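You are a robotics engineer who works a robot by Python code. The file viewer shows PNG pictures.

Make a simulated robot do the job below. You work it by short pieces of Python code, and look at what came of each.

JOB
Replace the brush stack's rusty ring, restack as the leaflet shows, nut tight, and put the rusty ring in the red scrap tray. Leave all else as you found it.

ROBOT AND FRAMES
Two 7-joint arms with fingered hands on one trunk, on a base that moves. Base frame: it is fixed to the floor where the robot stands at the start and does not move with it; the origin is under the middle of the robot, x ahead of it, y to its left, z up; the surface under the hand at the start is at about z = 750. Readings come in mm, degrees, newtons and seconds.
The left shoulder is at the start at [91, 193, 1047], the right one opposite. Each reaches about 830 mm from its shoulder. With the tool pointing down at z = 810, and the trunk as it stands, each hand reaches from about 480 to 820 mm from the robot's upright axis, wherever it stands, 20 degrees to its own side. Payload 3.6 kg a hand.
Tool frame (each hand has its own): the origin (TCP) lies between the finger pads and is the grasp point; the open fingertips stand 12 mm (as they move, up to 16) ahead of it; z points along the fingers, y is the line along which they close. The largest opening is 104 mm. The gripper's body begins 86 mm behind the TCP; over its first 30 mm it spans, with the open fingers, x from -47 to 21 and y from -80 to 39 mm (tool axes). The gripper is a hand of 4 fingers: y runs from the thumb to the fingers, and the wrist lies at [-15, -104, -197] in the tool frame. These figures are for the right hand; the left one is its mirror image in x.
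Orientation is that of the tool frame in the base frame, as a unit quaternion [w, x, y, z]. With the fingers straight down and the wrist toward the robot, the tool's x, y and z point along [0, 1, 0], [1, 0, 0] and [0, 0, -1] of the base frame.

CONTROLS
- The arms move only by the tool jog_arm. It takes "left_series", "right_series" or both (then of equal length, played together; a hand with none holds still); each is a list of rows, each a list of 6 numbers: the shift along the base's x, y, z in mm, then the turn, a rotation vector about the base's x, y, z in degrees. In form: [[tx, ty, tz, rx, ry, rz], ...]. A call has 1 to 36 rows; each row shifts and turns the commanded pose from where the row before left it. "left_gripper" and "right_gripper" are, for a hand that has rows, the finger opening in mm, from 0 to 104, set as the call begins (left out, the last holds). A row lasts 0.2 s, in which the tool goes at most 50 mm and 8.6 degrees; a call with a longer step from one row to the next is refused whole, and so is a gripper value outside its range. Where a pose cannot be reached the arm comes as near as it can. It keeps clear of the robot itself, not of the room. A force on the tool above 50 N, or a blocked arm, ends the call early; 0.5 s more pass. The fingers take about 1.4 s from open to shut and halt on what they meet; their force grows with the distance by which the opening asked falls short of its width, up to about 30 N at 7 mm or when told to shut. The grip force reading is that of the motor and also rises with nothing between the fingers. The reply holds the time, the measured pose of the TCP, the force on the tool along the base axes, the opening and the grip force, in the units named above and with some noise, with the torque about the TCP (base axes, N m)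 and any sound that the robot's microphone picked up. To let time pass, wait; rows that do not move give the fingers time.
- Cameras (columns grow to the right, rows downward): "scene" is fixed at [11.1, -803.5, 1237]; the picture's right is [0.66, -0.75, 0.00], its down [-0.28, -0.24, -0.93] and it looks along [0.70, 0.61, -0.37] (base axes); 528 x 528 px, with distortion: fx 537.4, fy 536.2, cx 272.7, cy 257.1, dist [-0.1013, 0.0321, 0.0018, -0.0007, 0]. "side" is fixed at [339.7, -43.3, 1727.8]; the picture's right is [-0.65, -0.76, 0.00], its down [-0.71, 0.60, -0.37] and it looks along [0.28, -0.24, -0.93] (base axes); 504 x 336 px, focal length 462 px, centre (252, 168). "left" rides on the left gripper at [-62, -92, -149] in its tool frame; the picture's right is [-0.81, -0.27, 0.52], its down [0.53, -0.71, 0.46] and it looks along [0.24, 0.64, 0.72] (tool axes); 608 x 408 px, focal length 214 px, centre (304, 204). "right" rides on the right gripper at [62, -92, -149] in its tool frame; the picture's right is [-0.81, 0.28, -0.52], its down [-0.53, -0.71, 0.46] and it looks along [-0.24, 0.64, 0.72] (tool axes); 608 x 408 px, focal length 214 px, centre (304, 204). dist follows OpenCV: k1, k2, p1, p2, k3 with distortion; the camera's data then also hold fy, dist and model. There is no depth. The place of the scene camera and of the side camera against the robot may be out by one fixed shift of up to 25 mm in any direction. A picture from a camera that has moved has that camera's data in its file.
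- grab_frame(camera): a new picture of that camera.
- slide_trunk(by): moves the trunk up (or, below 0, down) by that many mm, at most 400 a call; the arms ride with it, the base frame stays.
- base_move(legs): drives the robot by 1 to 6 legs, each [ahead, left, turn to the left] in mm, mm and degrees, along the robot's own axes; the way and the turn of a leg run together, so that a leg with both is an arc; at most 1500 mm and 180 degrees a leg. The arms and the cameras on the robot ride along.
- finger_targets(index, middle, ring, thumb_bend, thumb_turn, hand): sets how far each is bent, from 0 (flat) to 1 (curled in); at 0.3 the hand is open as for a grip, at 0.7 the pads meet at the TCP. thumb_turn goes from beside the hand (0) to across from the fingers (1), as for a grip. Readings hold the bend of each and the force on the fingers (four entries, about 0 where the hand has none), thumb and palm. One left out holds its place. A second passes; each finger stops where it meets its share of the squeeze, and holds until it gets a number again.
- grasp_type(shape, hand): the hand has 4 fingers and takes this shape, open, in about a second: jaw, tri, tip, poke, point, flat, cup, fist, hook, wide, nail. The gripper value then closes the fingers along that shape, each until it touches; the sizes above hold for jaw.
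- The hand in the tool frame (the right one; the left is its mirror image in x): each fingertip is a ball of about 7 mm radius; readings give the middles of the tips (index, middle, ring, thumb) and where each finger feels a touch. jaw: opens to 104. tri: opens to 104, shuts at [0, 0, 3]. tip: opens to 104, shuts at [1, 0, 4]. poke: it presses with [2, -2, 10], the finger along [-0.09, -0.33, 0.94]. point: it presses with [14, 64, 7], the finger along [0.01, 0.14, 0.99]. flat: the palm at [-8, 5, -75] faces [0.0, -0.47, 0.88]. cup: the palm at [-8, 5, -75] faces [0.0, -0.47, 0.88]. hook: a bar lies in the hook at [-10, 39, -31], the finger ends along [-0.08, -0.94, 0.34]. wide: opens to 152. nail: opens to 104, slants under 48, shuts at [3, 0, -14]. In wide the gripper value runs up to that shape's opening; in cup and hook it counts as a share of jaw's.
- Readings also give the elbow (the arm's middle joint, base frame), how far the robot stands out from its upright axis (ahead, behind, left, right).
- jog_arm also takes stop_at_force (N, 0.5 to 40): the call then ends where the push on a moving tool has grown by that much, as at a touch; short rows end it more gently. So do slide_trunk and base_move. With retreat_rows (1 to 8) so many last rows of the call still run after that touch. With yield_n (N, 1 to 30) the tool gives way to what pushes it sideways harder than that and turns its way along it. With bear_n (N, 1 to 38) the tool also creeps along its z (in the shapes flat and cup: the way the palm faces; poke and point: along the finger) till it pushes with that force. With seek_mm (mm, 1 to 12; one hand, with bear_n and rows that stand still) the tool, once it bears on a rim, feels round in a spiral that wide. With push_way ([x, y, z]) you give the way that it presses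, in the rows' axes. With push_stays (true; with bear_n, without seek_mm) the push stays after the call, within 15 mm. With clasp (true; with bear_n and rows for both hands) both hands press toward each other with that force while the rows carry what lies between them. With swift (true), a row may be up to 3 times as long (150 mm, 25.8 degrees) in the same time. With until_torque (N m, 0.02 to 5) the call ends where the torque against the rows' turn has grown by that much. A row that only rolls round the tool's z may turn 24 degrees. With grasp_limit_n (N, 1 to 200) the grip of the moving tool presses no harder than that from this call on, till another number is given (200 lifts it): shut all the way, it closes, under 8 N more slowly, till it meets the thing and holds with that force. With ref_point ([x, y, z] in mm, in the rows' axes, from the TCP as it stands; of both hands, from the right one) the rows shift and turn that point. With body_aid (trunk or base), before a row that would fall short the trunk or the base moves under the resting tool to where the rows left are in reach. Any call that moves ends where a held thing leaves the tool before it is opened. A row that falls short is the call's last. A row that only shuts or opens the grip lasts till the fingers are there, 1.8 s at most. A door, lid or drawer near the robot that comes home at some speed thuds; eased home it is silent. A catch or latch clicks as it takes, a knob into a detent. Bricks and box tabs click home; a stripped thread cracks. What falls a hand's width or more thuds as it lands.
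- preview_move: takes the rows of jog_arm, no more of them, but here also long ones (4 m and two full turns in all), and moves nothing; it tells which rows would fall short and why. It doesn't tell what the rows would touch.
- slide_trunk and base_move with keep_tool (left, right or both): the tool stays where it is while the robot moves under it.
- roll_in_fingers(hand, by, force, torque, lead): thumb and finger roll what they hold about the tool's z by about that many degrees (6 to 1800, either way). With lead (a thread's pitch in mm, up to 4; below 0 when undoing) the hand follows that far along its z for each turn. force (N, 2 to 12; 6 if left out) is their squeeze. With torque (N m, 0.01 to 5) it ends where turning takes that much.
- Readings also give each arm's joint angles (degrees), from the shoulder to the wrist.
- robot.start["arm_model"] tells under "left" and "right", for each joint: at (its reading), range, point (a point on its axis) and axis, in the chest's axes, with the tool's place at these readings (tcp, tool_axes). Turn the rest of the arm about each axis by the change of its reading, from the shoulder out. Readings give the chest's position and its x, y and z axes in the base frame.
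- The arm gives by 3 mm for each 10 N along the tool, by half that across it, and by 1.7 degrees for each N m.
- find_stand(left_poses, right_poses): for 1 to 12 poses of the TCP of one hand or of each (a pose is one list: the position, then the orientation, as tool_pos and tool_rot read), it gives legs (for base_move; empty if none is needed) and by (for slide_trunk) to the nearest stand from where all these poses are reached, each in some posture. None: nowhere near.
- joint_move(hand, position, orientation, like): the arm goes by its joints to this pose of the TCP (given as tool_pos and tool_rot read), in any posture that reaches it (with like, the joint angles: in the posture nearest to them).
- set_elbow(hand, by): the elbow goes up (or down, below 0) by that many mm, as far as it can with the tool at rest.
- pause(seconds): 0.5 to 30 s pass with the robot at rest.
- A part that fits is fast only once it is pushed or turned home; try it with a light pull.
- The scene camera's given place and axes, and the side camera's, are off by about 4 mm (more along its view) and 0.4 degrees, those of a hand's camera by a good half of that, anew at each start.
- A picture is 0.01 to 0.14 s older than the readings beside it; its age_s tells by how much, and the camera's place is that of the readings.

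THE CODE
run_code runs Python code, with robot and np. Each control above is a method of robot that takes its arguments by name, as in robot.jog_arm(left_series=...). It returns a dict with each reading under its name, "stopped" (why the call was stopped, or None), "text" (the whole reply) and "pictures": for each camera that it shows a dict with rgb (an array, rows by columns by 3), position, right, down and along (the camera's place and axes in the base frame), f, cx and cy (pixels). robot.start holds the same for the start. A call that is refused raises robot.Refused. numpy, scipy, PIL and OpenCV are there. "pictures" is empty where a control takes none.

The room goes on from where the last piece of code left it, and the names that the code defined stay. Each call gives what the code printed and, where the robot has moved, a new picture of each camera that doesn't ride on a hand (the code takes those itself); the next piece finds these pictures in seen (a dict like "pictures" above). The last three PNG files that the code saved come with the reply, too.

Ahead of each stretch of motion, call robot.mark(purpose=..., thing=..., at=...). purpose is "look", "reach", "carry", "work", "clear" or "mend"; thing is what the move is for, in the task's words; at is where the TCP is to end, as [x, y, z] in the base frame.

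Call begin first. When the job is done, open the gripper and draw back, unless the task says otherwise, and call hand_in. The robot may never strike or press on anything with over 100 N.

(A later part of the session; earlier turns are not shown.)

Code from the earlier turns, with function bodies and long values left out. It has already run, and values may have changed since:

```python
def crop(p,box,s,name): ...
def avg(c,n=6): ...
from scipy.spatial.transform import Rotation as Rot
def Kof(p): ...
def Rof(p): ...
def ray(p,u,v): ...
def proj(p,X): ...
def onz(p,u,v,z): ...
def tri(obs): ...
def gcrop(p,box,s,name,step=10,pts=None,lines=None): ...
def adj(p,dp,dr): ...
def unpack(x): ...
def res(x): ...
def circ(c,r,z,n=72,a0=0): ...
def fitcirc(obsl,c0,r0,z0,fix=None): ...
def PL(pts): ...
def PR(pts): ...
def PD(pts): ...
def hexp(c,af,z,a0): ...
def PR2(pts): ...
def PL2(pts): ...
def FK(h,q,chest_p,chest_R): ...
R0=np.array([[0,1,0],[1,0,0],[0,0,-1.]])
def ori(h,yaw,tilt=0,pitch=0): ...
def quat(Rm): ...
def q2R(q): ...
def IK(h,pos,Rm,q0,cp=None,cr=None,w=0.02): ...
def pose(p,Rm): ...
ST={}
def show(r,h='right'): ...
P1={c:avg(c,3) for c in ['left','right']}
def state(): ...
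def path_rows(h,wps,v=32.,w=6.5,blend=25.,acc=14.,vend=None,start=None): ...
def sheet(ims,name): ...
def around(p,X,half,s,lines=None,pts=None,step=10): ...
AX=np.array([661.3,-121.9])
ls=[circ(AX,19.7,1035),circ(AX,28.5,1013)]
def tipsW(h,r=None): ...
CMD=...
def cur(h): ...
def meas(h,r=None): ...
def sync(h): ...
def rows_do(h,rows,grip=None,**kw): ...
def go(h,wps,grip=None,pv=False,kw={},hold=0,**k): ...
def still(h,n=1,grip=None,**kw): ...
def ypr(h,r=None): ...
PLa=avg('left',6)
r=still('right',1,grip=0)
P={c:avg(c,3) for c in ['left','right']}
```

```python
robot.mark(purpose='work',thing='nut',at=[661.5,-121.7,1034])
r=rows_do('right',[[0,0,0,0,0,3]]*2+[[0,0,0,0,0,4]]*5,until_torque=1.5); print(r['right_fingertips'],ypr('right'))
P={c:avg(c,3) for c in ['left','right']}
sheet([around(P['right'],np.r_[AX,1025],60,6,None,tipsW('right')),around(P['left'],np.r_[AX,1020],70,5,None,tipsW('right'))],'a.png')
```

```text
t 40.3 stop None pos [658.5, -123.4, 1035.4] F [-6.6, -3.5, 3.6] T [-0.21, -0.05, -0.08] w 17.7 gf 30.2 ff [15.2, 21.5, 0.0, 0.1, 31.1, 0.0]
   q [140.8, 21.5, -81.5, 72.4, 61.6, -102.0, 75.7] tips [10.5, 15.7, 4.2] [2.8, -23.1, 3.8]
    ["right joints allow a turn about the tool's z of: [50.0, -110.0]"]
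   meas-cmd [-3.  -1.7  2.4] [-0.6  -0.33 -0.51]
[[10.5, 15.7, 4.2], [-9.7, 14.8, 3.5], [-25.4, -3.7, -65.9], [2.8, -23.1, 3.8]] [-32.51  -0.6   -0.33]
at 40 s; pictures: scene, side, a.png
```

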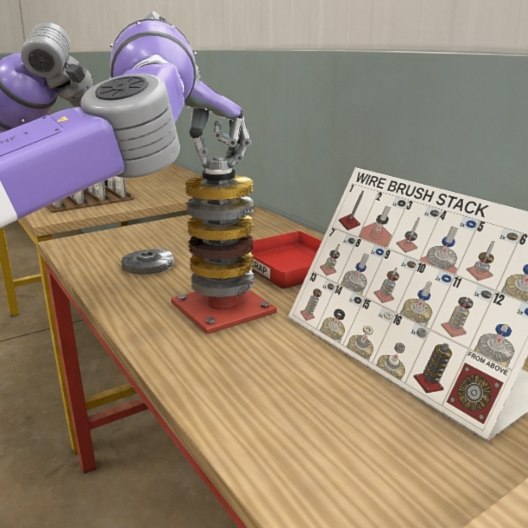

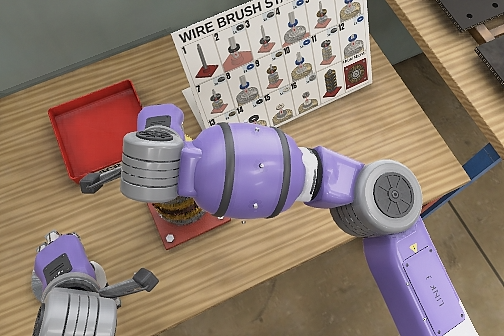

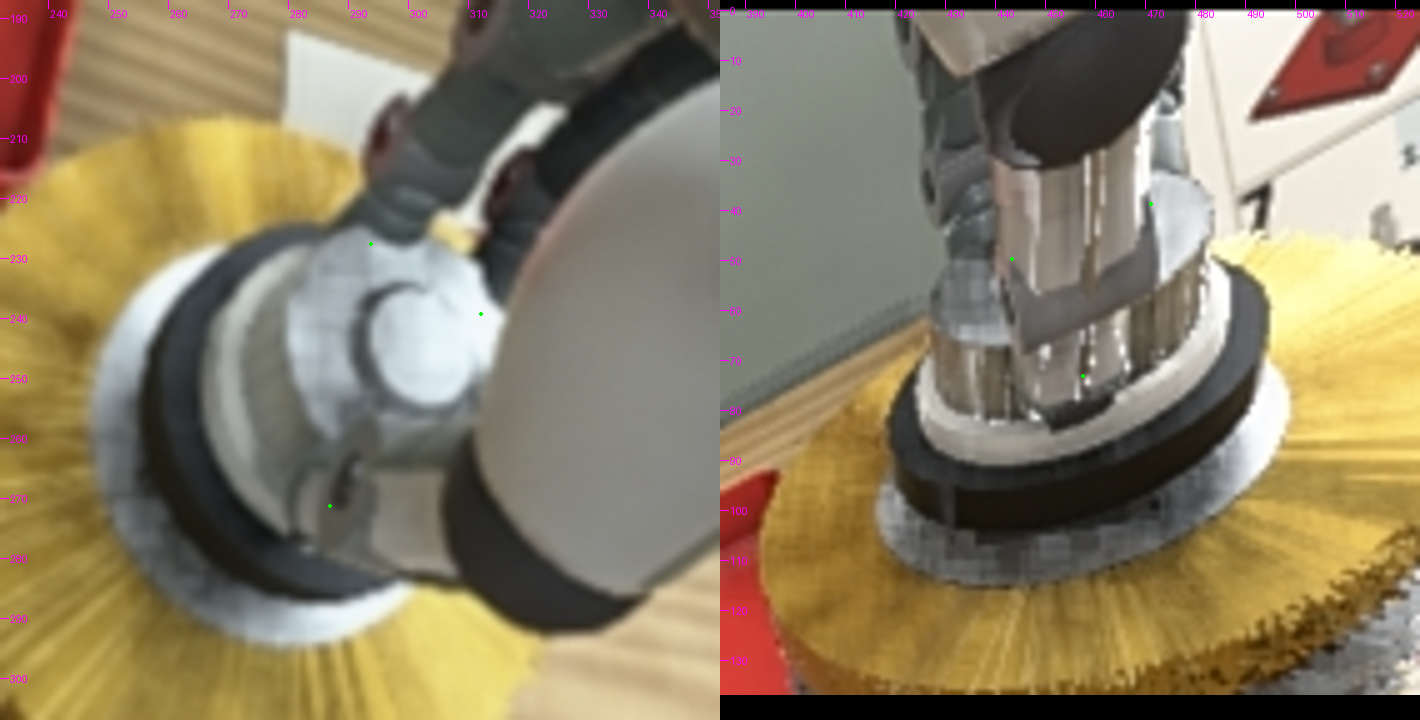

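```python
r=rows_do('right',[[0,0,0.07,0,0,a] for a in [6,10,12,12,12,12,12,12,8,4]]+[[0]*6],grip=0,grasp_limit_n=10,until_torque=1.0); print(r['right_fingertips'],ypr('right'))
P={c:avg(c,3) for c in ['left','right']}
sheet([around(P['right'],np.r_[AX,1025],60,6,None,tipsW('right')),around(P['left'],np.r_[AX,1020],70,5,ls,tipsW('right'))],'a.png')
print(tipsW('right'))
```

```text
t 42.7 stop None pos [661.2, -119.6, 1036.0] F [1.4, 1.8, 6.6] T [0.11, -0.1, -0.07] w 17.7 gf 9.6 ff [8.3, 14.2, 0.0, 0.0, 12.8, 0.1]
   q [134.2, 23.4, -63.9, 46.6, 100.8, -88.9, -40.4] tips [9.8, 16.9, 5.5] [3.7, -23.2, 4.5]
    ["right joints allow a turn about the tool's z of: [150.0, -10.0]"]
   meas-cmd [-0.3  2.1  2.3] [ 0.25 -0.52 -0.26]
[[9.8, 16.9, 5.5], [-10.3, 16.9, 4.0], [-25.4, -3.7, -65.9], [3.7, -23.2, 4.5]] [67.74 -0.43 -0.38]
[[ 658.58 -100.22 1030.56]
 [ 677.17 -107.84 1032.19]
 [ 682.71 -132.93 1102.04]
 [ 649.03 -139.65 1031.3 ]]
at 43 s; pictures: scene, side, a.png
```

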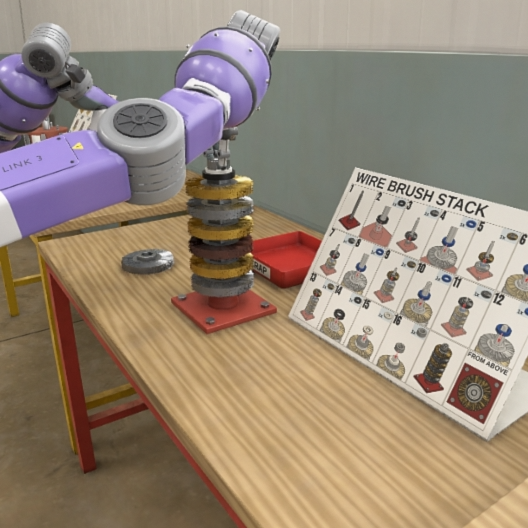

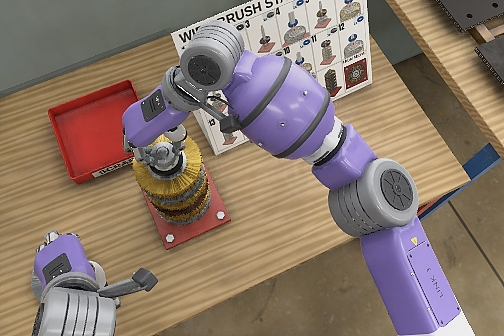

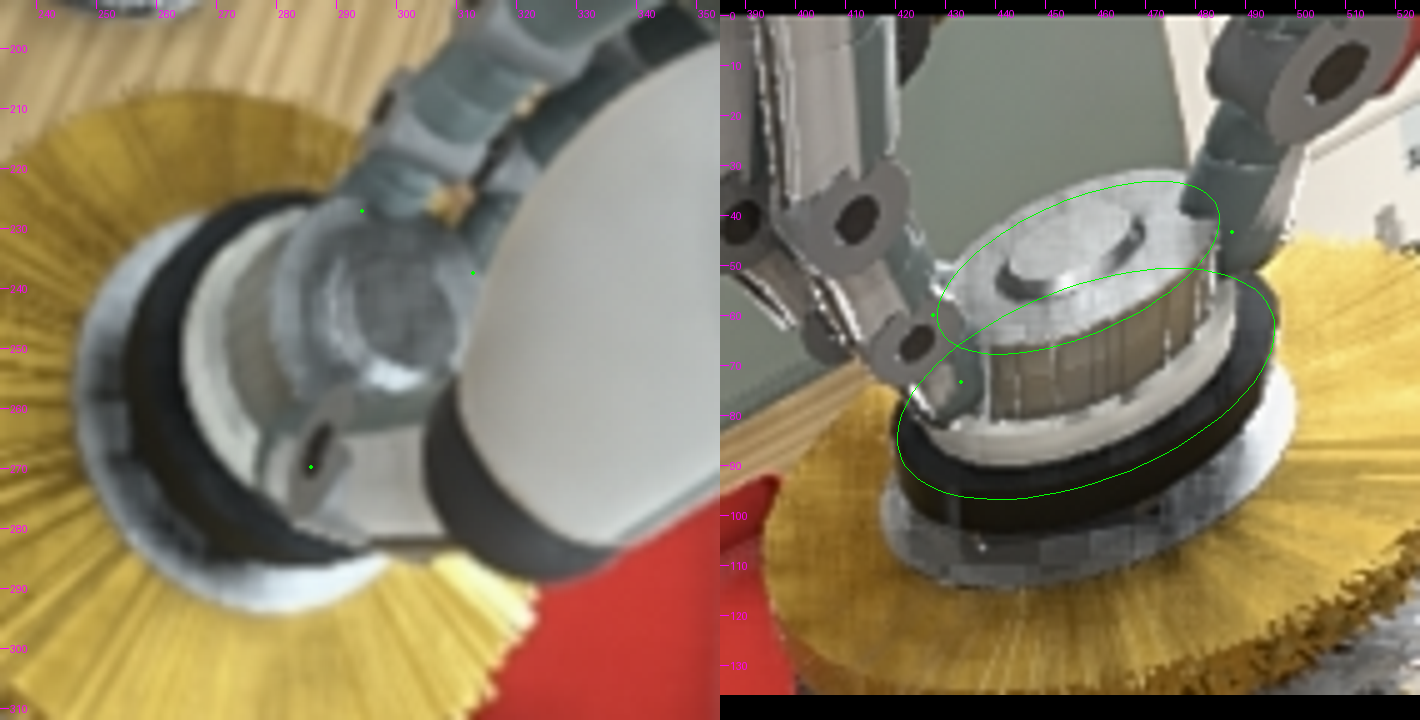

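```python
def turn_rows(deg,dz=0.,vmax=16.,dxy=(0,0)):
    n=int(np.ceil(abs(deg)/vmax))+2
    wts=np.minimum(np.minimum(np.arange(n)+0.8,n-np.arange(n)-0.2),2.3); wts/=wts.sum()
    return [[dxy[0]*a,dxy[1]*a,dz*a,0,0,deg*a] for a in wts]
def cyaw(h): return Rot.from_matrix(CMD[h][1]@R0.T).as_euler('ZYX',degrees=True)[0]
Z=[0.]*6
def back_rows(h,yaw,pos):
    d=np.array(pos)-CMD[h][0]; rows=turn_rows(yaw-cyaw(h),0,20)
    return [Z,list(d)+[0,0,0]]+rows if np.linalg.norm(d)>0.05 else [Z]+rows
def undo_stroke(z,lead,y0=-64,y1=70,lim=8):
    r=rows_do('right',back_rows('right',y0,[661.5,-121.7,z]),grip=50); assert not r['stopped']
    r=rows_do('right',[Z]+turn_rows(y1-y0,lead*(y1-y0)/360,15),grip=0,grasp_limit_n=lim,until_torque=1.0); assert not r['stopped']
    return r
NUTDEG=126
def nutview(zs,name='a.png'):
    p=avg('left',3); q=avg('scene',3)
    sheet([around(p,np.r_[AX,1030],50,8,[circ(AX,19.7,z) for z in zs]),around(q,np.r_[AX,1025],28,12,[circ(AX,19.7,z) for z in zs])],name); return p
print(np.round(turn_rows(134,1,15),1)[:,5],np.round(turn_rows(-134,1,20),1)[:,5])
undo_stroke(1033.5,2.5); NUTDEG+=134
undo_stroke(1034.5,2.5); NUTDEG+=134
p=nutview([1035,1038])
```

```text
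[ 5.  11.3 14.5 14.5 14.5 14.5 14.5 14.5 14.5 11.3  5. ] [ -6.4 -14.4 -18.5 -18.5 -18.5 -18.5 -18.5 -14.4  -6.4]
t 46.8 stop None pos [661.3, -121.6, 1034.3] F [-0.1, -0.2, -0.1] T [-0.01, 0.01, 0.02] w 50.2 gf 0.0 ff [0.0, 0.1, 0.1, 0.0, 0.0, 0.1]
   q [144.3, 8.4, -89.3, 51.4, 64.9, -112.9, 96.4] tips [8.6, 31.5, 4.6] [0.6, -33.2, 3.0]
    ["right joints allow a turn about the tool's z of: [20.0, -140.0]"]
   meas-cmd [-0.2  0.1  0.8] [ 0.15  0.39 -0.23]
t 50.2 stop None pos [658.8, -119.7, 1034.6] F [-7.0, 3.9, 0.3] T [0.06, 0.0, -0.05] w 31.3 gf 8.2 ff [5.3, 3.5, 0.1, 0.0, 7.3, 0.0]
   q [135.1, 22.9, -66.3, 44.6, 103.7, -89.5, -43.2] tips [9.7, 21.0, 4.7] [2.4, -26.6, 3.6]
    ["right joints allow a turn about the tool's z of: [150.0, -10.0]"]
   meas-cmd [-2.7   2.    0.17] [ 0.25  0.07 -0.15]
t 54.0 stop None pos [661.6, -121.8, 1035.3] F [0.2, -0.3, -0.3] T [-0.01, 0.03, 0.03] w 50.0 gf 0.0 ff [0.0, 0.1, 0.1, 0.0, 0.0, 0.0]
   q [144.5, 8.7, -89.1, 52.0, 64.7, -112.9, 96.6] tips [9.6, 31.4, 3.5] [-0.1, -33.6, 3.3]
    ["right joints allow a turn about the tool's z of: [20.0, -140.0]"]
   meas-cmd [ 0.1 -0.1  0.8] [ 0.19 -0.31 -0.12]
t 57.6 stop None pos [658.4, -119.4, 1035.4] F [-5.1, 1.3, 0.2] T [0.01, 0.03, -0.03] w 30.7 gf 7.9 ff [4.7, 2.9, 0.0, 0.1, 7.1, 0.0]
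   q [134.4, 22.3, -64.6, 43.9, 102.2, -90.4, -43.5] tips [9.9, 21.8, 3.9] [2.3, -26.3, 2.5]
    ["right joints allow a turn about the tool's z of: [150.0, -10.0]"]
   meas-cmd [-3.1   2.3  -0.03] [0.27 0.19 0.19]
at 58 s; pictures: scene, side, a.png
```

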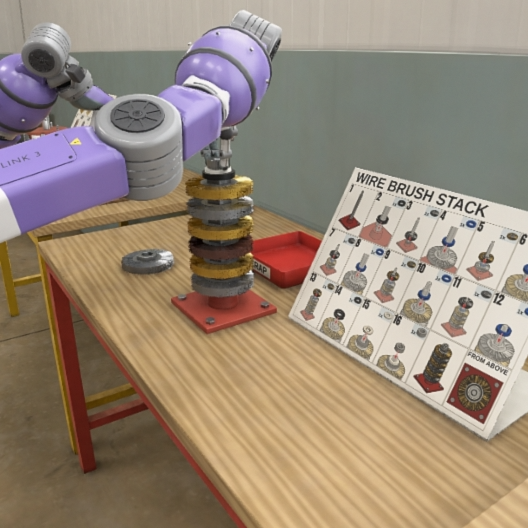

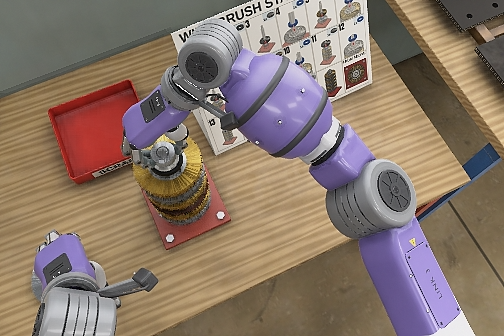

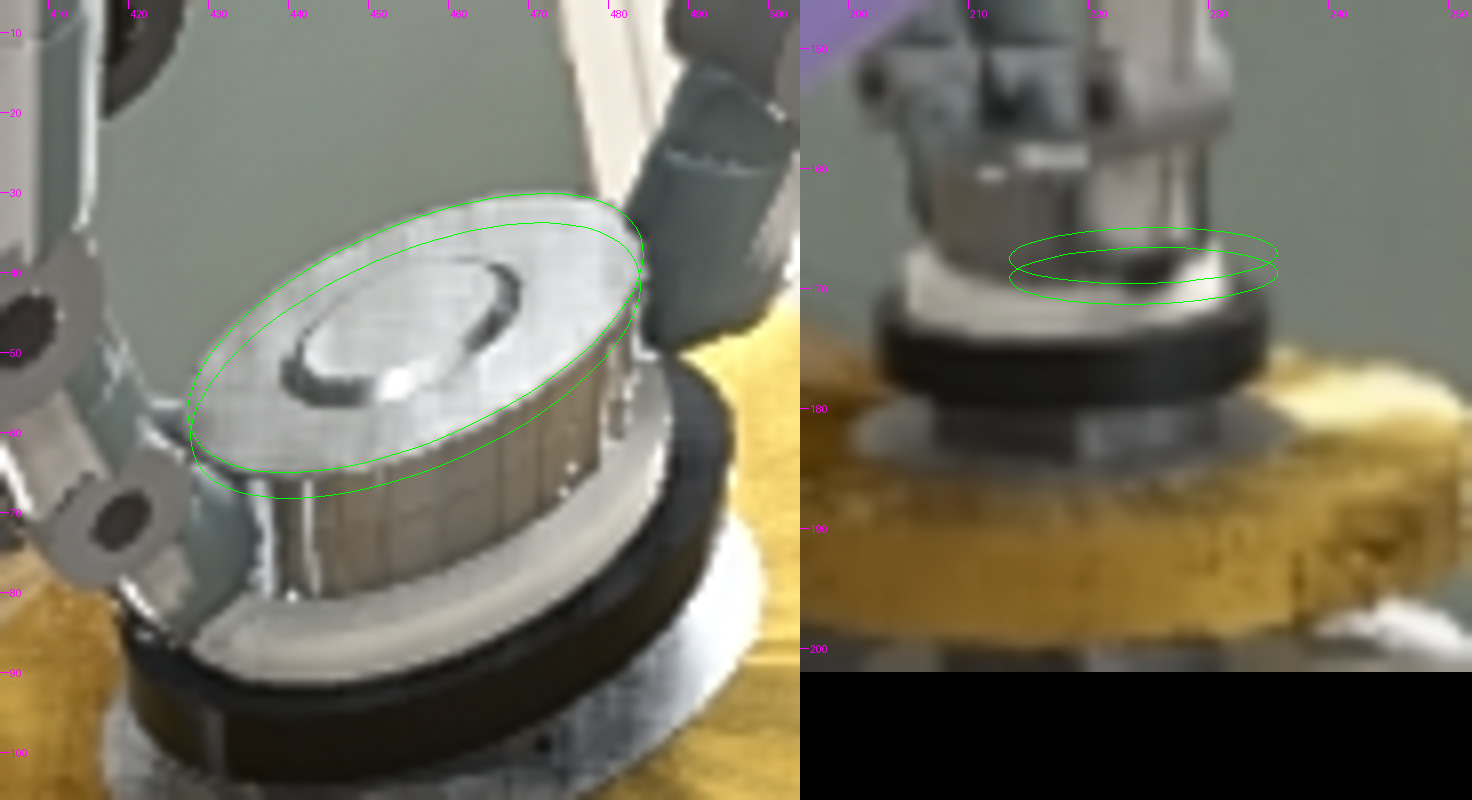

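```python
g=robot.grab_frame(camera='right'); print(g.keys()); print(g['text'])
```

```text
dict_keys(['stopped', 'text', 'taken', 'pictures'])
taken
at 58 s; pictures: none, as the robot has not moved
```

```python
NC=[660.8,-121.5]
def back_rows(h,yaw,pos):
    d=np.array(pos)-CMD[h][0]; rows=turn_rows(yaw-cyaw(h),0,20)
    for k in range(3):
        for j in range(3): rows[k][j]+=d[j]/3
    return [Z]+rows
def undo_stroke(z,lead,y0=-64,y1=70,lim=8,pull=2.0):
    global NUTDEG
    r=rows_do('right',back_rows('right',y0,NC+[z]),grip=50); assert not r['stopped']
    rows=turn_rows(y1-y0,lead*(y1-y0)/360,15)
    for k in (-1,-2,-3): rows[k][2]+=pull/3
    r=rows_do('right',[Z]+rows+[Z],grip=0,grasp_limit_n=lim,until_torque=1.0); NUTDEG+=y1-y0; assert not r['stopped']
    return r
for i in range(3):
    r=undo_stroke(1032.3+2.7*NUTDEG/360,2.7)
    print('== deg',NUTDEG)
    if r['right_force'][2]>-1.2: break
p=nutview([1035.3+2.7*NUTDEG/360])
```

```text
t 61.9 stop None pos [660.7, -120.5, 1035.0] F [0.9, -0.5, -0.2] T [-0.04, 0.01, 0.04] w 50.2 gf 0.0 ff [0.0, 0.0, 0.0, 0.1, 0.0, 0.1]
   q [145.2, 8.6, -91.0, 51.8, 66.8, -112.2, 97.1] tips [7.7, 32.2, 4.2] [-0.4, -32.5, 3.0]
    ["right joints allow a turn about the tool's z of: [20.0, -140.0]"]
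   meas-cmd [-0.1   1.   -0.25] [ 0.22  0.05 -0.35]
t 65.7 stop None pos [658.5, -119.6, 1035.9] F [-7.4, 0.8, -2.9] T [0.03, -0.04, -0.04] w 29.5 gf 7.9 ff [4.4, 3.3, 0.1, 0.0, 8.8, 0.0]
   q [135.8, 22.5, -67.0, 43.8, 104.0, -89.8, -43.3] tips [9.5, 22.0, 4.4] [2.1, -25.6, 2.4]
    ["right joints allow a turn about the tool's z of: [150.0, -10.0]"]
   meas-cmd [-2.3   1.9  -2.36] [-0.07  0.25 -0.04]
== deg 528
t 70.3 stop None pos [661.2, -120.8, 1036.1] F [-0.2, -0.6, 0.2] T [-0.01, 0.02, 0.01] w 49.6 gf 0.1 ff [0.1, 0.0, 0.0, 0.0, 0.0, 0.0]
   q [144.7, 8.5, -89.3, 51.6, 65.1, -112.9, 96.4] tips [8.5, 31.5, 4.1] [-0.4, -33.6, 2.9]
    ["right joints allow a turn about the tool's z of: [20.0, -140.0]"]
   meas-cmd [ 0.4   0.7  -0.16] [ 0.27 -0.17 -0.12]
t 74.0 stop None pos [657.9, -120.5, 1037.3] F [-6.3, 3.0, -4.4] T [-0.01, -0.01, -0.05] w 29.0 gf 7.8 ff [5.4, 3.4, 0.0, 0.0, 7.6, 0.0]
   q [135.6, 22.6, -65.9, 44.2, 103.1, -90.1, -43.2] tips [8.4, 20.8, 4.2] [0.1, -24.8, 3.6]
    ["right joints allow a turn about the tool's z of: [150.0, -10.0]"]
   meas-cmd [-2.9   1.   -1.96] [-0.13 -0.09  0.08]
== deg 662
t 78.7 stop None pos [660.6, -121.7, 1036.6] F [-0.2, -0.1, 0.0] T [0.01, 0.0, 0.01] w 48.9 gf 0.1 ff [0.1, 0.1, 0.0, 0.0, 0.1, 0.1]
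   q [146.2, 8.3, -92.5, 51.1, 68.3, -111.8, 96.7] tips [7.7, 31.7, 5.4] [-0.3, -32.8, 3.2]
    ["right joints allow a turn about the tool's z of: [20.0, -140.0]"]
   meas-cmd [-0.2  -0.2  -0.67] [ 0.15  0.39 -0.35]
t 82.3 stop None pos [658.5, -119.3, 1039.3] F [-5.4, 2.0, -2.8] T [0.0, 0.0, -0.06] w 29.1 gf 7.5 ff [5.1, 3.0, 0.0, 0.1, 7.9, 0.1]
   q [137.1, 22.8, -69.0, 43.9, 105.8, -89.1, -43.3] tips [9.1, 21.1, 5.7] [2.6, -26.2, 2.7]
    ["right joints allow a turn about the tool's z of: [150.0, -10.0]"]
   meas-cmd [-2.3   2.2  -0.97] [-0.17 -0.32 -0.15]
== deg 796
at 82 s; pictures: scene, side, a.png
```

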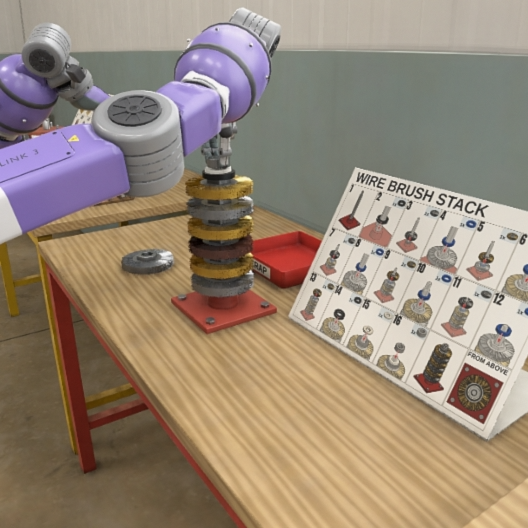

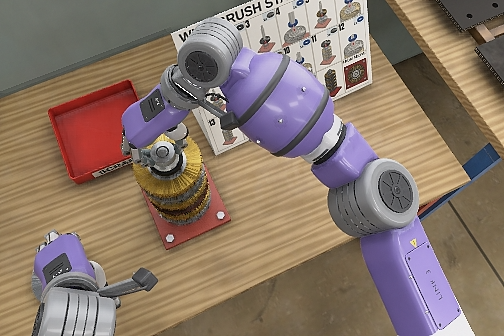

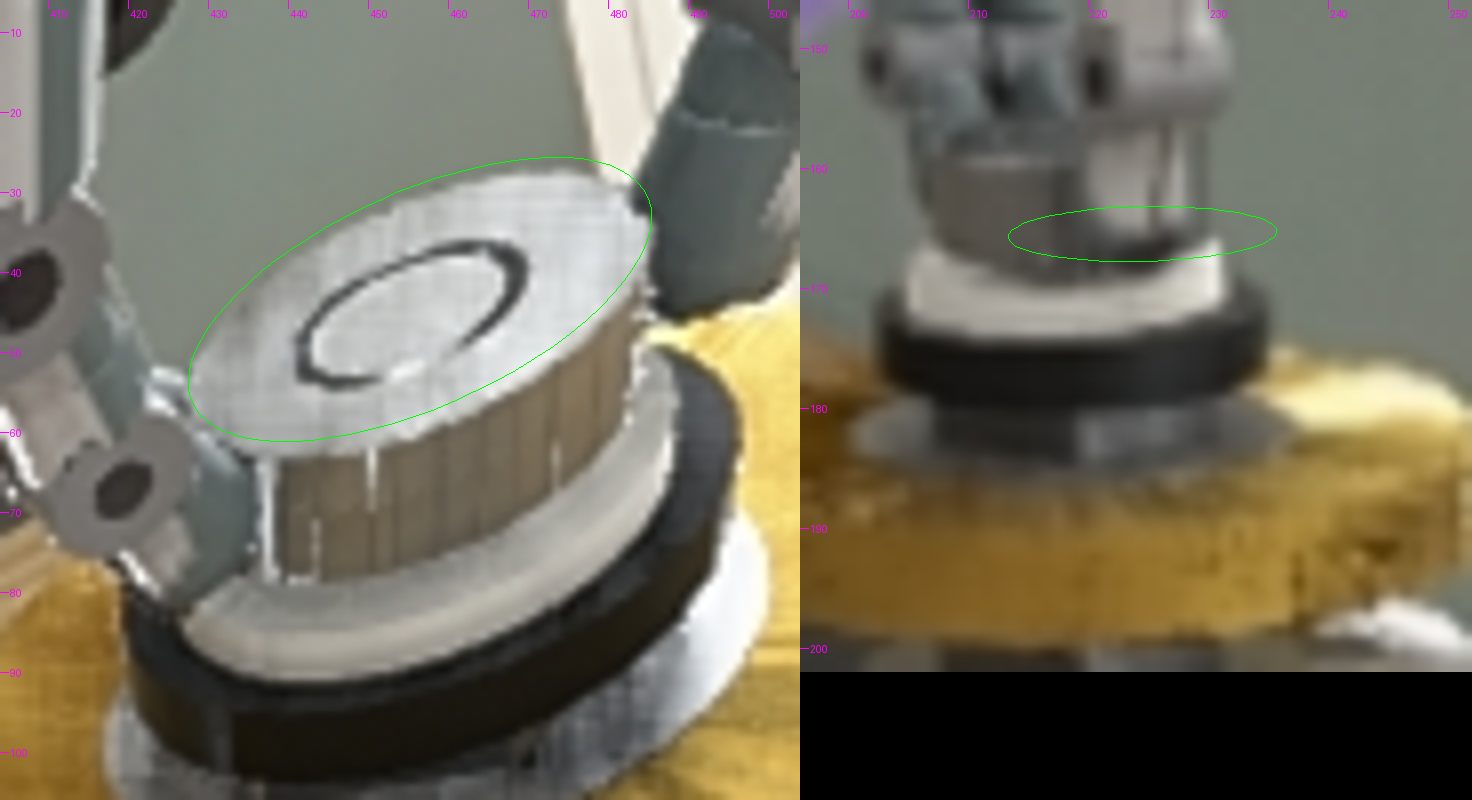

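```python
def show(r,h='right',full=False):
    ST['r']=r
    extra=[l for l in r['text'].split('\n') if not l.startswith(('left_','right_','clock','trunk travel','robot x','stands out','chest ','right joints allow','left joints allow'))]
    print('t',r['clock'],'pos',r[h+'_tool_pos'],'F',r[h+'_force'],'T',r[h+'_ft_torque'],'w',r[h+'_grip_width'],'gf',r[h+'_gripper_force'],'ff',[r[h+'_finger forces'][i] for i in (0,1,2,4,5)],extra if extra else '',end=' ')
def undo_stroke(z,lead,y0=-66,y1=70,lim=8,pull=2.0):
    global NUTDEG
    r=rows_do('right',back_rows('right',y0,NC+[z]),grip=50); assert not r['stopped']
    rows=turn_rows(y1-y0,lead*(y1-y0)/360,17,dxy=(-2.2,1.0))
    for k in (-1,-2,-3): rows[k][2]+=pull/3
    r=rows_do('right',[Z]+rows,grip=0,grasp_limit_n=lim,until_torque=1.0); NUTDEG+=y1-y0; assert not r['stopped']
    return r
for i in range(4):
    r=undo_stroke(1032.6+2.1*NUTDEG/360,2.1,pull=2.5)
    print('== deg',NUTDEG)
    if r['right_force'][2]>-1.2: break
p=nutview([1035.3+2.1*NUTDEG/360])
```

```text
t 86.7 pos [660.2, -121.6, 1036.1] F [0.3, -0.8, -0.7] T [0.0, -0.01, -0.01] w 50.9 gf 0.0 ff [0.0, 0.0, 0.1, 0.0, 0.0]     meas-cmd [-0.6  -0.1  -1.14] [ 0.25 -0.06 -0.1 ]
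t 89.8 pos [657.6, -120.3, 1038.0] F [-2.5, 1.3, -1.9] T [0.0, 0.01, -0.05] w 32.7 gf 8.3 ff [2.7, 3.9, 0.0, 6.6, 0.0]     meas-cmd [-1.    0.2  -2.54] [-0.11  0.02 -0.28]
== deg 932
t 94.0 pos [660.7, -121.9, 1037.3] F [0.8, 0.5, -0.4] T [0.04, 0.01, 0.03] w 49.6 gf 0.0 ff [0.0, 0.0, 0.1, 0.0, 0.0]     meas-cmd [-0.1  -0.4  -0.74] [ 0.22  0.05 -0.23]
t 97.3 pos [658.3, -119.4, 1038.9] F [2.1, 4.1, -3.8] T [-0.01, 0.01, -0.05] w 32.4 gf 8.4 ff [3.6, 6.4, 0.1, 5.0, 0.1]     meas-cmd [-0.3   1.1  -2.43] [ 0.3  -0.29 -0.04]
== deg 1068
t 102.2 pos [660.0, -121.9, 1040.2] F [0.0, 0.4, 0.6] T [-0.03, 0.01, 0.02] w 49.6 gf 0.1 ff [0.0, 0.0, 0.0, 0.0, 0.0]     meas-cmd [-0.8  -0.4   1.37] [ 0.22  0.05 -0.23]
t 105.5 pos [656.7, -121.1, 1040.3] F [-1.6, 0.5, -2.8] T [0.04, -0.04, -0.03] w 30.5 gf 8.4 ff [4.0, 3.7, 0.0, 8.1, 0.0]     meas-cmd [-1.9  -0.6  -1.82] [ 0.09 -0.13 -0.39]
== deg 1204
t 109.0 pos [659.6, -122.3, 1039.0] F [0.0, 0.0, -0.9] T [0.02, 0.01, 0.0] w 50.6 gf 0.1 ff [0.1, 0.1, 0.0, 0.0, 0.1]     meas-cmd [-1.2  -0.8  -0.62] [ 0.25 -0.06 -0.68]
t 112.7 pos [657.9, -119.0, 1040.9] F [3.9, 0.4, -2.5] T [0.03, 0.01, -0.03] w 32.8 gf 8.0 ff [3.8, 5.4, 0.1, 6.4, 0.0]     meas-cmd [-0.7   1.5  -2.02] [ 0.45 -0.08 -0.17]
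== deg 1340
at 113 s; pictures: scene, side, a.png
```

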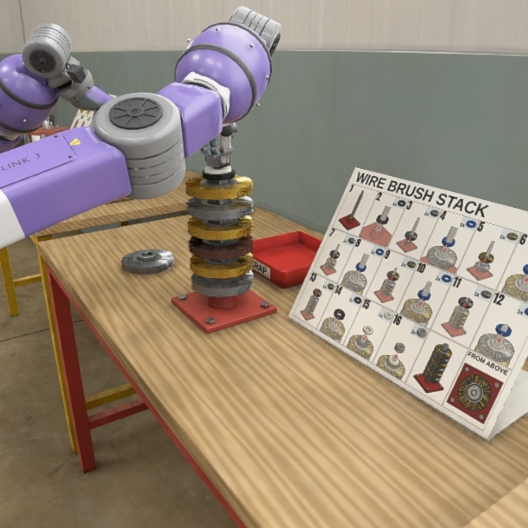

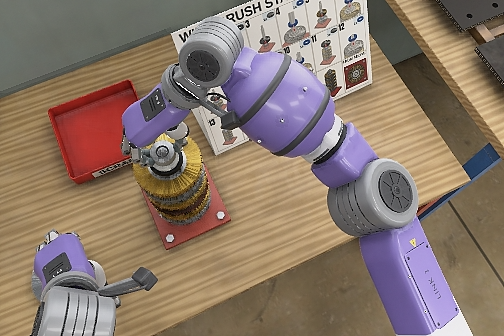

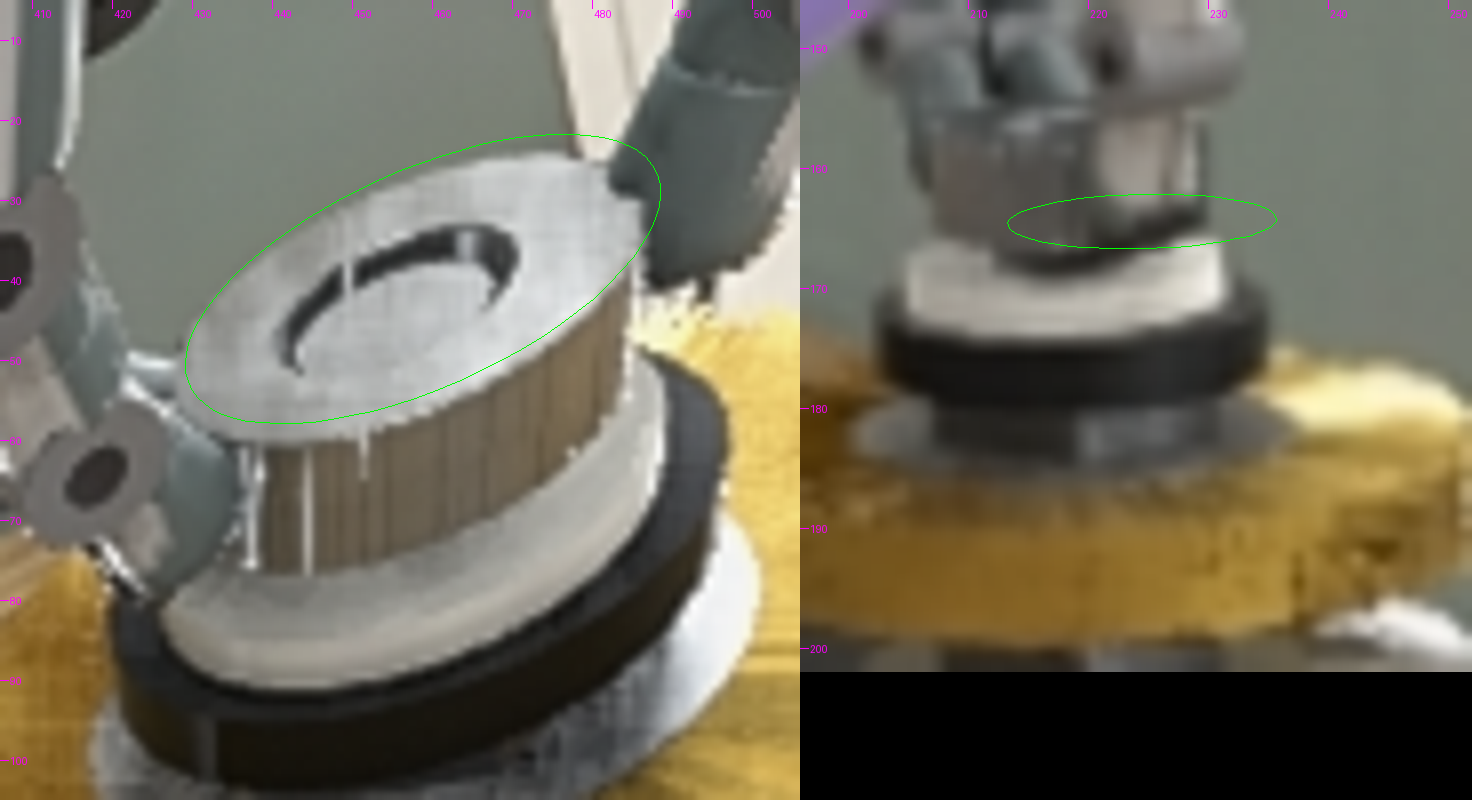

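```python
from scipy.ndimage import map_coordinates, gaussian_filter1d
def prof(p,r,zs,angs,c=None,ch=None):
    c=AX if c is None else c
    g=p['rgb'].astype(float); g=g.mean(2) if ch is None else g[...,ch]
    out=[]
    for a in np.radians(angs):
        X=np.c_[np.full(len(zs),c[0]+r*np.cos(a)),np.full(len(zs),c[1]+r*np.sin(a)),zs]
        uv=proj(p,X); out.append(map_coordinates(g,[uv[:,1]-.5,uv[:,0]-.5],order=1))
    return np.mean(out,0)
def edge(p,r,z0,z1,angs,sign):
    zs=np.arange(z0,z1,0.05); d=sign*gaussian_filter1d(prof(p,r,zs,angs),10,order=1); return zs[np.argmax(d)]
def nutz(p=None):
    p=p or avg('left',4); angs=np.arange(135,185,2)
    zb=edge(p,23,1009,1017,angs,1); zt=edge(p,19.7,1032,1060,angs,1)
    return round(zt-zb,2),round(zt,2),round(zb,2)
print('start',nutz(P1['left']),'now',nutz(p),nutz())
NZ0=nutz(P1['left'])[0]
r=undo_stroke(1033+nutz()[0]-NZ0,2.0,lim=18,pull=2.5); print(NUTDEG,nutz())
r=undo_stroke(1033+nutz()[0]-NZ0,2.0,lim=8,pull=2.5); print(NUTDEG,nutz())
```

```text
start (np.float64(20.8), np.float64(1035.15), np.float64(1014.35)) now (np.float64(26.9), np.float64(1041.45), np.float64(1014.55)) (np.float64(26.85), np.float64(1041.45), np.float64(1014.6))
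t 116.3 pos [658.9, -121.0, 1039.5] F [0.2, 0.2, -0.6] T [-0.01, 0.0, 0.0] w 50.1 gf 0.1 ff [0.0, 0.0, 0.0, 0.0, 0.0]     meas-cmd [-1.9   0.5   0.45] [ 0.16 -0.2  -0.68]
t 119.9 pos [657.7, -119.4, 1039.6] F [0.4, 1.9, -4.9] T [0.04, -0.01, -0.05] w 28.9 gf 18.0 ff [9.2, 10.1, 0.0, 15.6, 0.1]     meas-cmd [-0.9   1.1  -2.71] [ 0.04  0.23 -0.04]
1476 (np.float64(27.4), np.float64(1042.0), np.float64(1014.6))
t 124.3 pos [658.7, -121.1, 1040.1] F [1.0, 0.5, 0.0] T [0.01, -0.03, -0.01] w 49.8 gf 0.1 ff [0.0, 0.0, 0.1, 0.1, 0.1]     meas-cmd [-2.1  0.4  0.5] [ 0.36 -0.04 -0.46]
t 127.7 pos [657.2, -119.9, 1042.3] F [2.4, 1.5, -1.1] T [0.0, 0.03, 0.0] w 31.4 gf 8.2 ff [3.8, 5.4, 0.0, 6.7, 0.1]     meas-cmd [-1.4   0.6  -0.56] [ 0.04  0.23 -0.15]
1612 (np.float64(30.3), np.float64(1044.9), np.float64(1014.6))
at 128 s; pictures: scene, side
```

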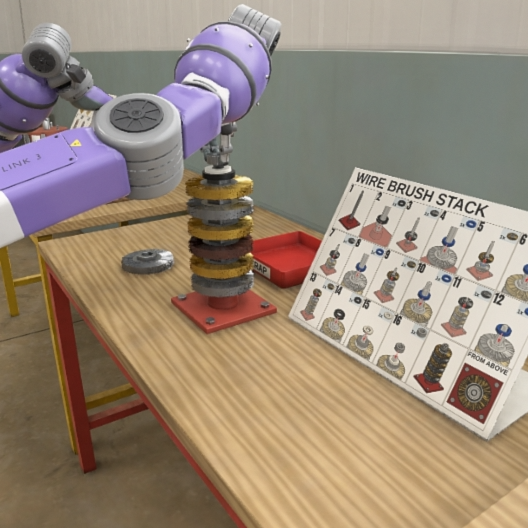

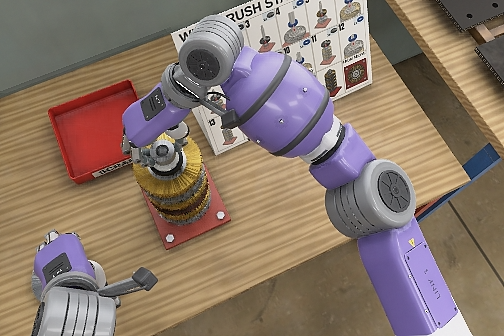

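```python
AX=np.array([661.0,-121.6])
NV=np.array([.9666,-.2563]);UV=np.array([.2563,.9666])
def TB(n,u): return AX+n*NV+u*UV
CP=np.array(ST['r']['chest position']);CR=np.array(ST['r']['chest axes']).T
qs=np.array([120,35,-70,85,65,-80,45.])
for nm,(n,u),tilt,yaws in [('nut',(-150,-20),0,(0,20,40)),('collar',(-150,-110),0,(0,20)),('r1',(-5,-165),35,(-45,-15,15)),('r2',(-5,-300),35,(-45,-15,15)),('r3',(-5,-435),35,(-45,-15,15)),('s1',(-135,-220),35,(-45,-15,15)),('s2',(-135,-340),35,(-45,-15,15)),('s3',(-135,-460),35,(-45,-15,15))]:
    for yaw in yaws:
        q,e,pts=IK('right',np.r_[TB(n,u),765],ori('right',yaw,tilt),qs); print(nm,np.round(TB(n,u)),yaw,np.round(q),round(e,1),np.round(pts[3]))
for yaw in (-45,15):
    for z in (1075,900):
        q,e,pts=IK('right',np.r_[AX,z],ori('right',yaw,35),qs); print('stack',z,yaw,np.round(q),round(e,1),np.round(pts[3]))
```

```text
nut [ 511. -102.] 0 [112.  45. -91. 124.  39. -81.  83.] 0.0 [ 325. -394.  985.]
nut [ 511. -102.] 20 [102.  50. -79. 123.  44. -69.  56.] 0.0 [ 296. -415.  960.]
nut [ 511. -102.] 40 [ 96.  52. -70. 118.  57. -61.  26.] 0.0 [ 282. -423.  948.]
collar [ 488. -189.] 0 [101.  63. -80. 131.  39. -75.  72.] 0.0 [ 246. -458.  979.]
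collar [ 488. -189.] 20 [ 92.  67. -68. 128.  49. -62.  45.] 0.0 [ 220. -469.  969.]
r1 [ 614. -280.] -45 [ 60.  51. -26. 109.  25. -66.  93.] 0.0 [ 200. -427.  864.]
r1 [ 614. -280.] -15 [ 71.  62. -40.  95.  67. -42.  50.] 0.0 [ 204. -460.  924.]
r1 [ 614. -280.] 15 [ 78.  48. -30.  69.  94. -66.  -7.] 0.0 [ 257. -417.  900.]
r2 [ 579. -410.] -45 [ 40.  62.  -5. 103.  42. -51.  77.] 0.0 [ 131. -469.  899.]
r2 [ 579. -410.] -15 [ 51.  59.  -4.  83.  82. -55.  17.] 0.0 [ 161. -459.  892.]
r2 [ 579. -410.] 15 [ 81.  54. -27.  49. 103. -77. -28.] 0.0 [ 247. -439.  928.]
r3 [ 545. -541.] -45 [ 28.  66.  13.  85.  68. -43.  46.] 0.0 [ 103. -481.  919.]
r3 [ 545. -541.] -15 [ 58.  60.   4.  55.  92. -67. -12.] 0.0 [ 178. -464.  911.]
r3 [ 545. -541.] 15 [100.  54. -28.  11.  95. -87. -53.] 22.8 [ 278. -437.  983.]
s1 [ 474. -300.] -45 [ 17.  54.   7. 136.  23. -67.  92.] 0.1 [  61. -447.  862.]
s1 [ 474. -300.] -15 [ 61.  94. -54. 122.  52. -17.  80.] 0.0 [ 108. -506. 1048.]
s1 [ 474. -300.] 15 [ 35.  61.   3. 102.  97. -63.  -1.] 0.0 [ 118. -467.  892.]
s2 [ 443. -416.] -45 [101. 105. -97. 125.  20. -28. 123.] 0.0 [  41. -502. 1063.]
s2 [ 443. -416.] -15 [ 110.  102. -102.  107.  125.  -20.   -0.] 0.1 [  52. -504. 1048.]
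s2 [ 443. -416.] 15 [ 83.  90. -72.  85. 148. -51. -40.] 0.1 [ 116. -506. 1033.]
s3 [ 413. -532.] -45 [ 53. 113. -69. 106. 102.  11.  52.] 0.0 [  72. -491. 1140.]
s3 [ 413. -532.] -15 [ 131.  104. -117.   83.  144.  -41.  -27.] 0.1 [  40. -502. 1025.]
s3 [ 413. -532.] 15 [ 41.  70.   6.  53. 117. -87. -42.] 0.0 [ 129. -488.  944.]
stack 1075 -45 [139.  36. -75.  94.  58. -90. 110.] 0.0 [ 350. -356. 1113.]
stack 900 -45 [115.  41. -74. 105.  38. -83. 118.] 0.0 [ 343. -375. 1002.]
stack 1075 15 [129.  34. -55.  64.  95. -78.  27.] 0.0 [ 361. -350. 1075.]
stack 900 15 [105.  40. -53.  77.  89. -64.  24.] 0.0 [ 336. -375.  971.]
at 128 s; pictures: none, as the robot has not moved
```

```python
NUTP=TB(-150,-20)
robot.mark(purpose='carry',thing='nut',at=[*NUTP,764])
p0,_=cur('right')
r=go('right',[(p0+[0,0,18],None,6)],kw=dict(stop_at_force=6),vend=6); assert not r['stopped']
P={c:avg(c,3) for c in ['left','right']}
sheet([around(P['right'],np.r_[AX,1040],60,6),around(P['left'],np.r_[AX,1020],70,5)],'a.png')
```

```text
t 129.2 pos [657.7, -120.8, 1060.7] F [-0.1, -0.7, -1.6] T [-0.05, -0.04, 0.0] w 33.2 gf 8.0 ff [4.9, 4.8, 0.1, 7.8, 0.0]     meas-cmd [-0.9  -0.3  -0.16] [-0.05  0.36 -0.39]
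at 129 s; pictures: scene, side, a.png
```

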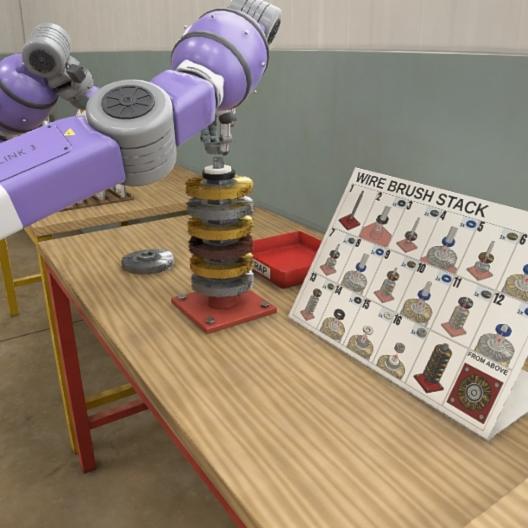

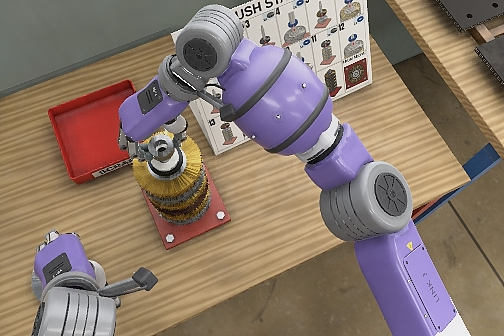

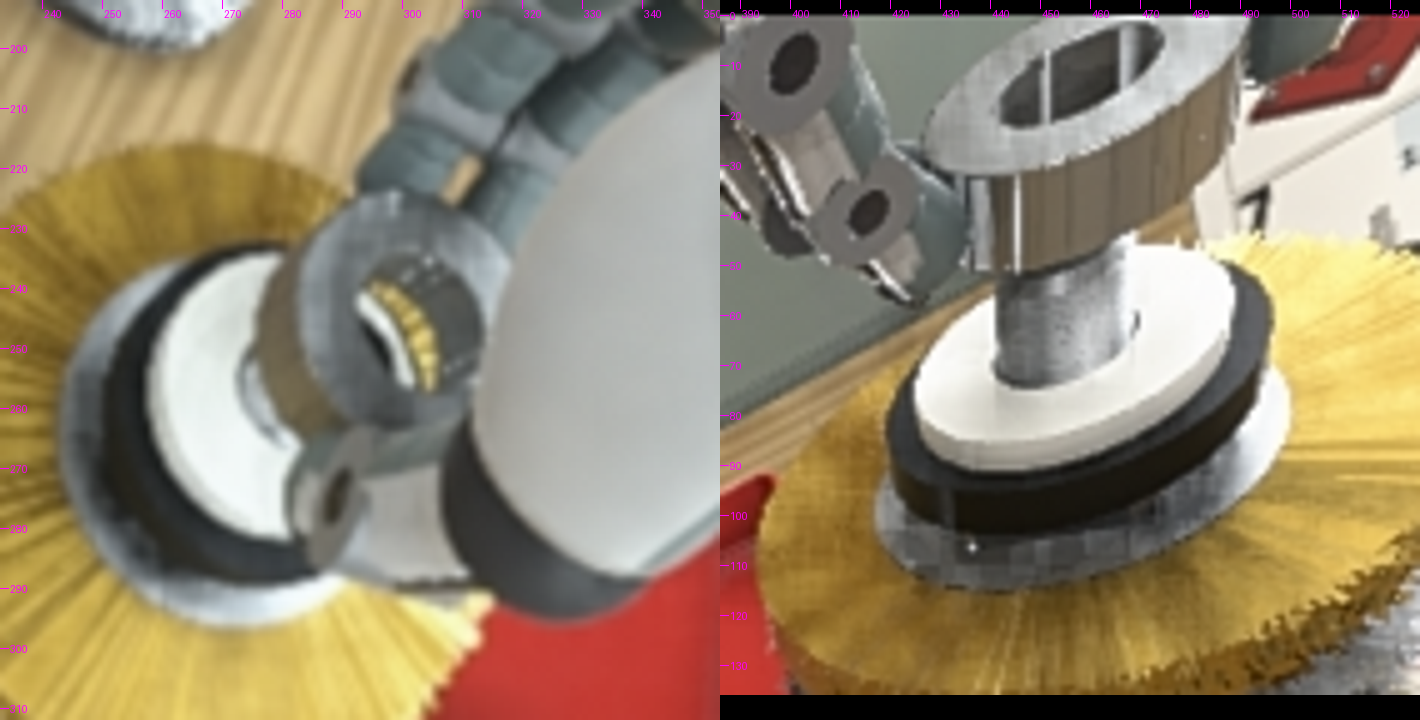

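```python
r=go('right',[(np.r_[AX+[-25,2],1066],ori('right',64)),(np.r_[NUTP,1040],ori('right',35)),(np.r_[NUTP,774],ori('right',20))],pv=True,blend=35); assert not r['stopped']
r=rows_do('right',[[0,0,-3,0,0,0]]*3+[[0,0,-1.5,0,0,0]]*5,stop_at_force=2.5); print(r['stopped'],tipsW('right'))
P={c:avg(c,3) for c in ['left','right']}
sheet([around(P['right'],np.r_[NUTP,760],60,6,[circ(NUTP,19.7,766)]),around(P['left'],np.r_[NUTP,760],45,8)],'a.png')
```

```text
16 rows; every row is in reach
t 132.9 pos [508.6, -103.3, 773.0] F [-0.3, 0.6, 0.0] T [-0.03, -0.01, -0.01] w 31.1 gf 7.8 ff [4.4, 4.5, 0.0, 7.3, 0.1]     meas-cmd [-2.28 -0.81 -1.  ] [ 0.01  0.41 -0.21]
t 134.8 pos [509.0, -103.0, 762.1] F [0.1, 0.0, -0.6] T [0.01, -0.04, 0.01] w 31.1 gf 7.8 ff [5.1, 5.1, 0.0, 7.8, 0.1] ["stopped in row 7 (right hand): the force on the tool changed by as much as was asked; the commanded pose now lies on the row's line, as far along as the tool got"]    meas-cmd [0. 0. 0.] [0. 0. 0.]
stopped in row 7 (right hand): the force on the tool changed by as much as was asked; the commanded pose now lies on the row's line, as far along as the tool got [[ 526.71  -87.9   757.87]
 [ 532.17 -103.68  757.83]
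 [ 514.57 -128.39  827.96]
 [ 484.21 -110.96  759.28]]
at 135 s; pictures: scene, side, a.png
```

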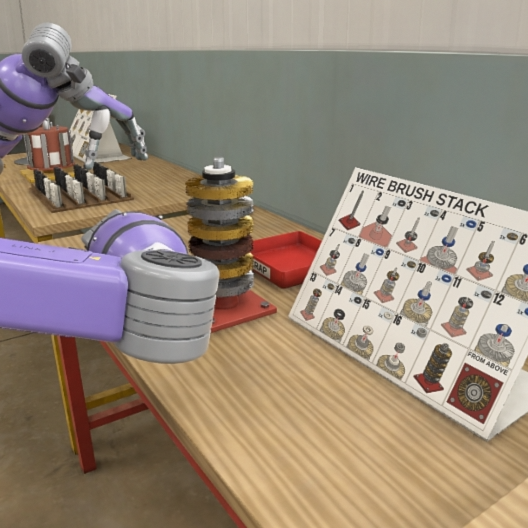

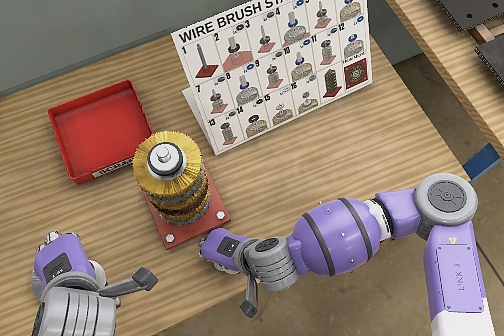

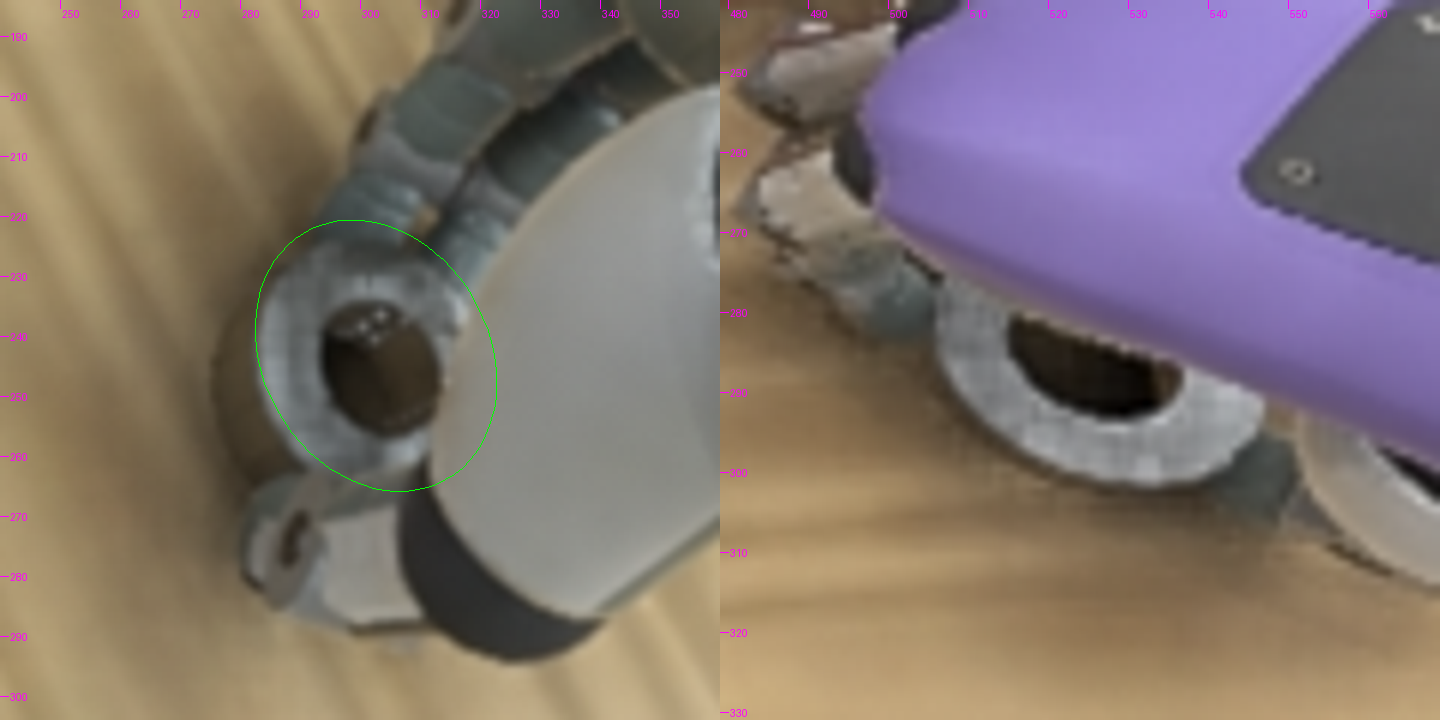

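```python
PS1={c:avg(c,6) for c in ['scene','side','left']}
NUTREL=meas('right')
robot.mark(purpose='reach',thing='black collar with washer',at=[*AX,1013.5])
p0,_=cur('right')
rows=[Z]+path_rows('right',[(p0+[0,0,30],None),(np.r_[p0[:2]+[15,0],1062],ori('right',15)),(np.r_[AX,1066],ori('right',15)),(np.r_[AX,1028],None,12)],blend=22)
r=rows_do('right',rows,grip=72); assert not r['stopped']
P={c:avg(c,3) for c in ['left','right']}
ls=[circ(AX,23,1019),circ(AX,28.5,1013),circ(AX,8.5,1038)]
sheet([around(P['right'],np.r_[AX,1015],60,6,ls,tipsW('right')),around(P['left'],np.r_[AX,1020],70,5,ls,tipsW('right'))],'a.png')
print(tipsW('right'))
```

```text
t 140.1 pos [659.7, -121.4, 1026.3] F [0.0, 0.2, 0.0] T [0.0, 0.03, 0.0] w 73.5 gf 0.1 ff [0.1, 0.1, 0.0, 0.0, 0.1]     meas-cmd [-1.3  0.2 -1.7] [ 0.04 -0.32  0.11]
[[ 698.73 -101.64 1021.73]
 [ 704.19 -118.81 1022.55]
 [ 659.55 -147.71 1081.28]
 [ 618.21 -132.61 1022.46]]
at 140 s; pictures: scene, side, a.png
```

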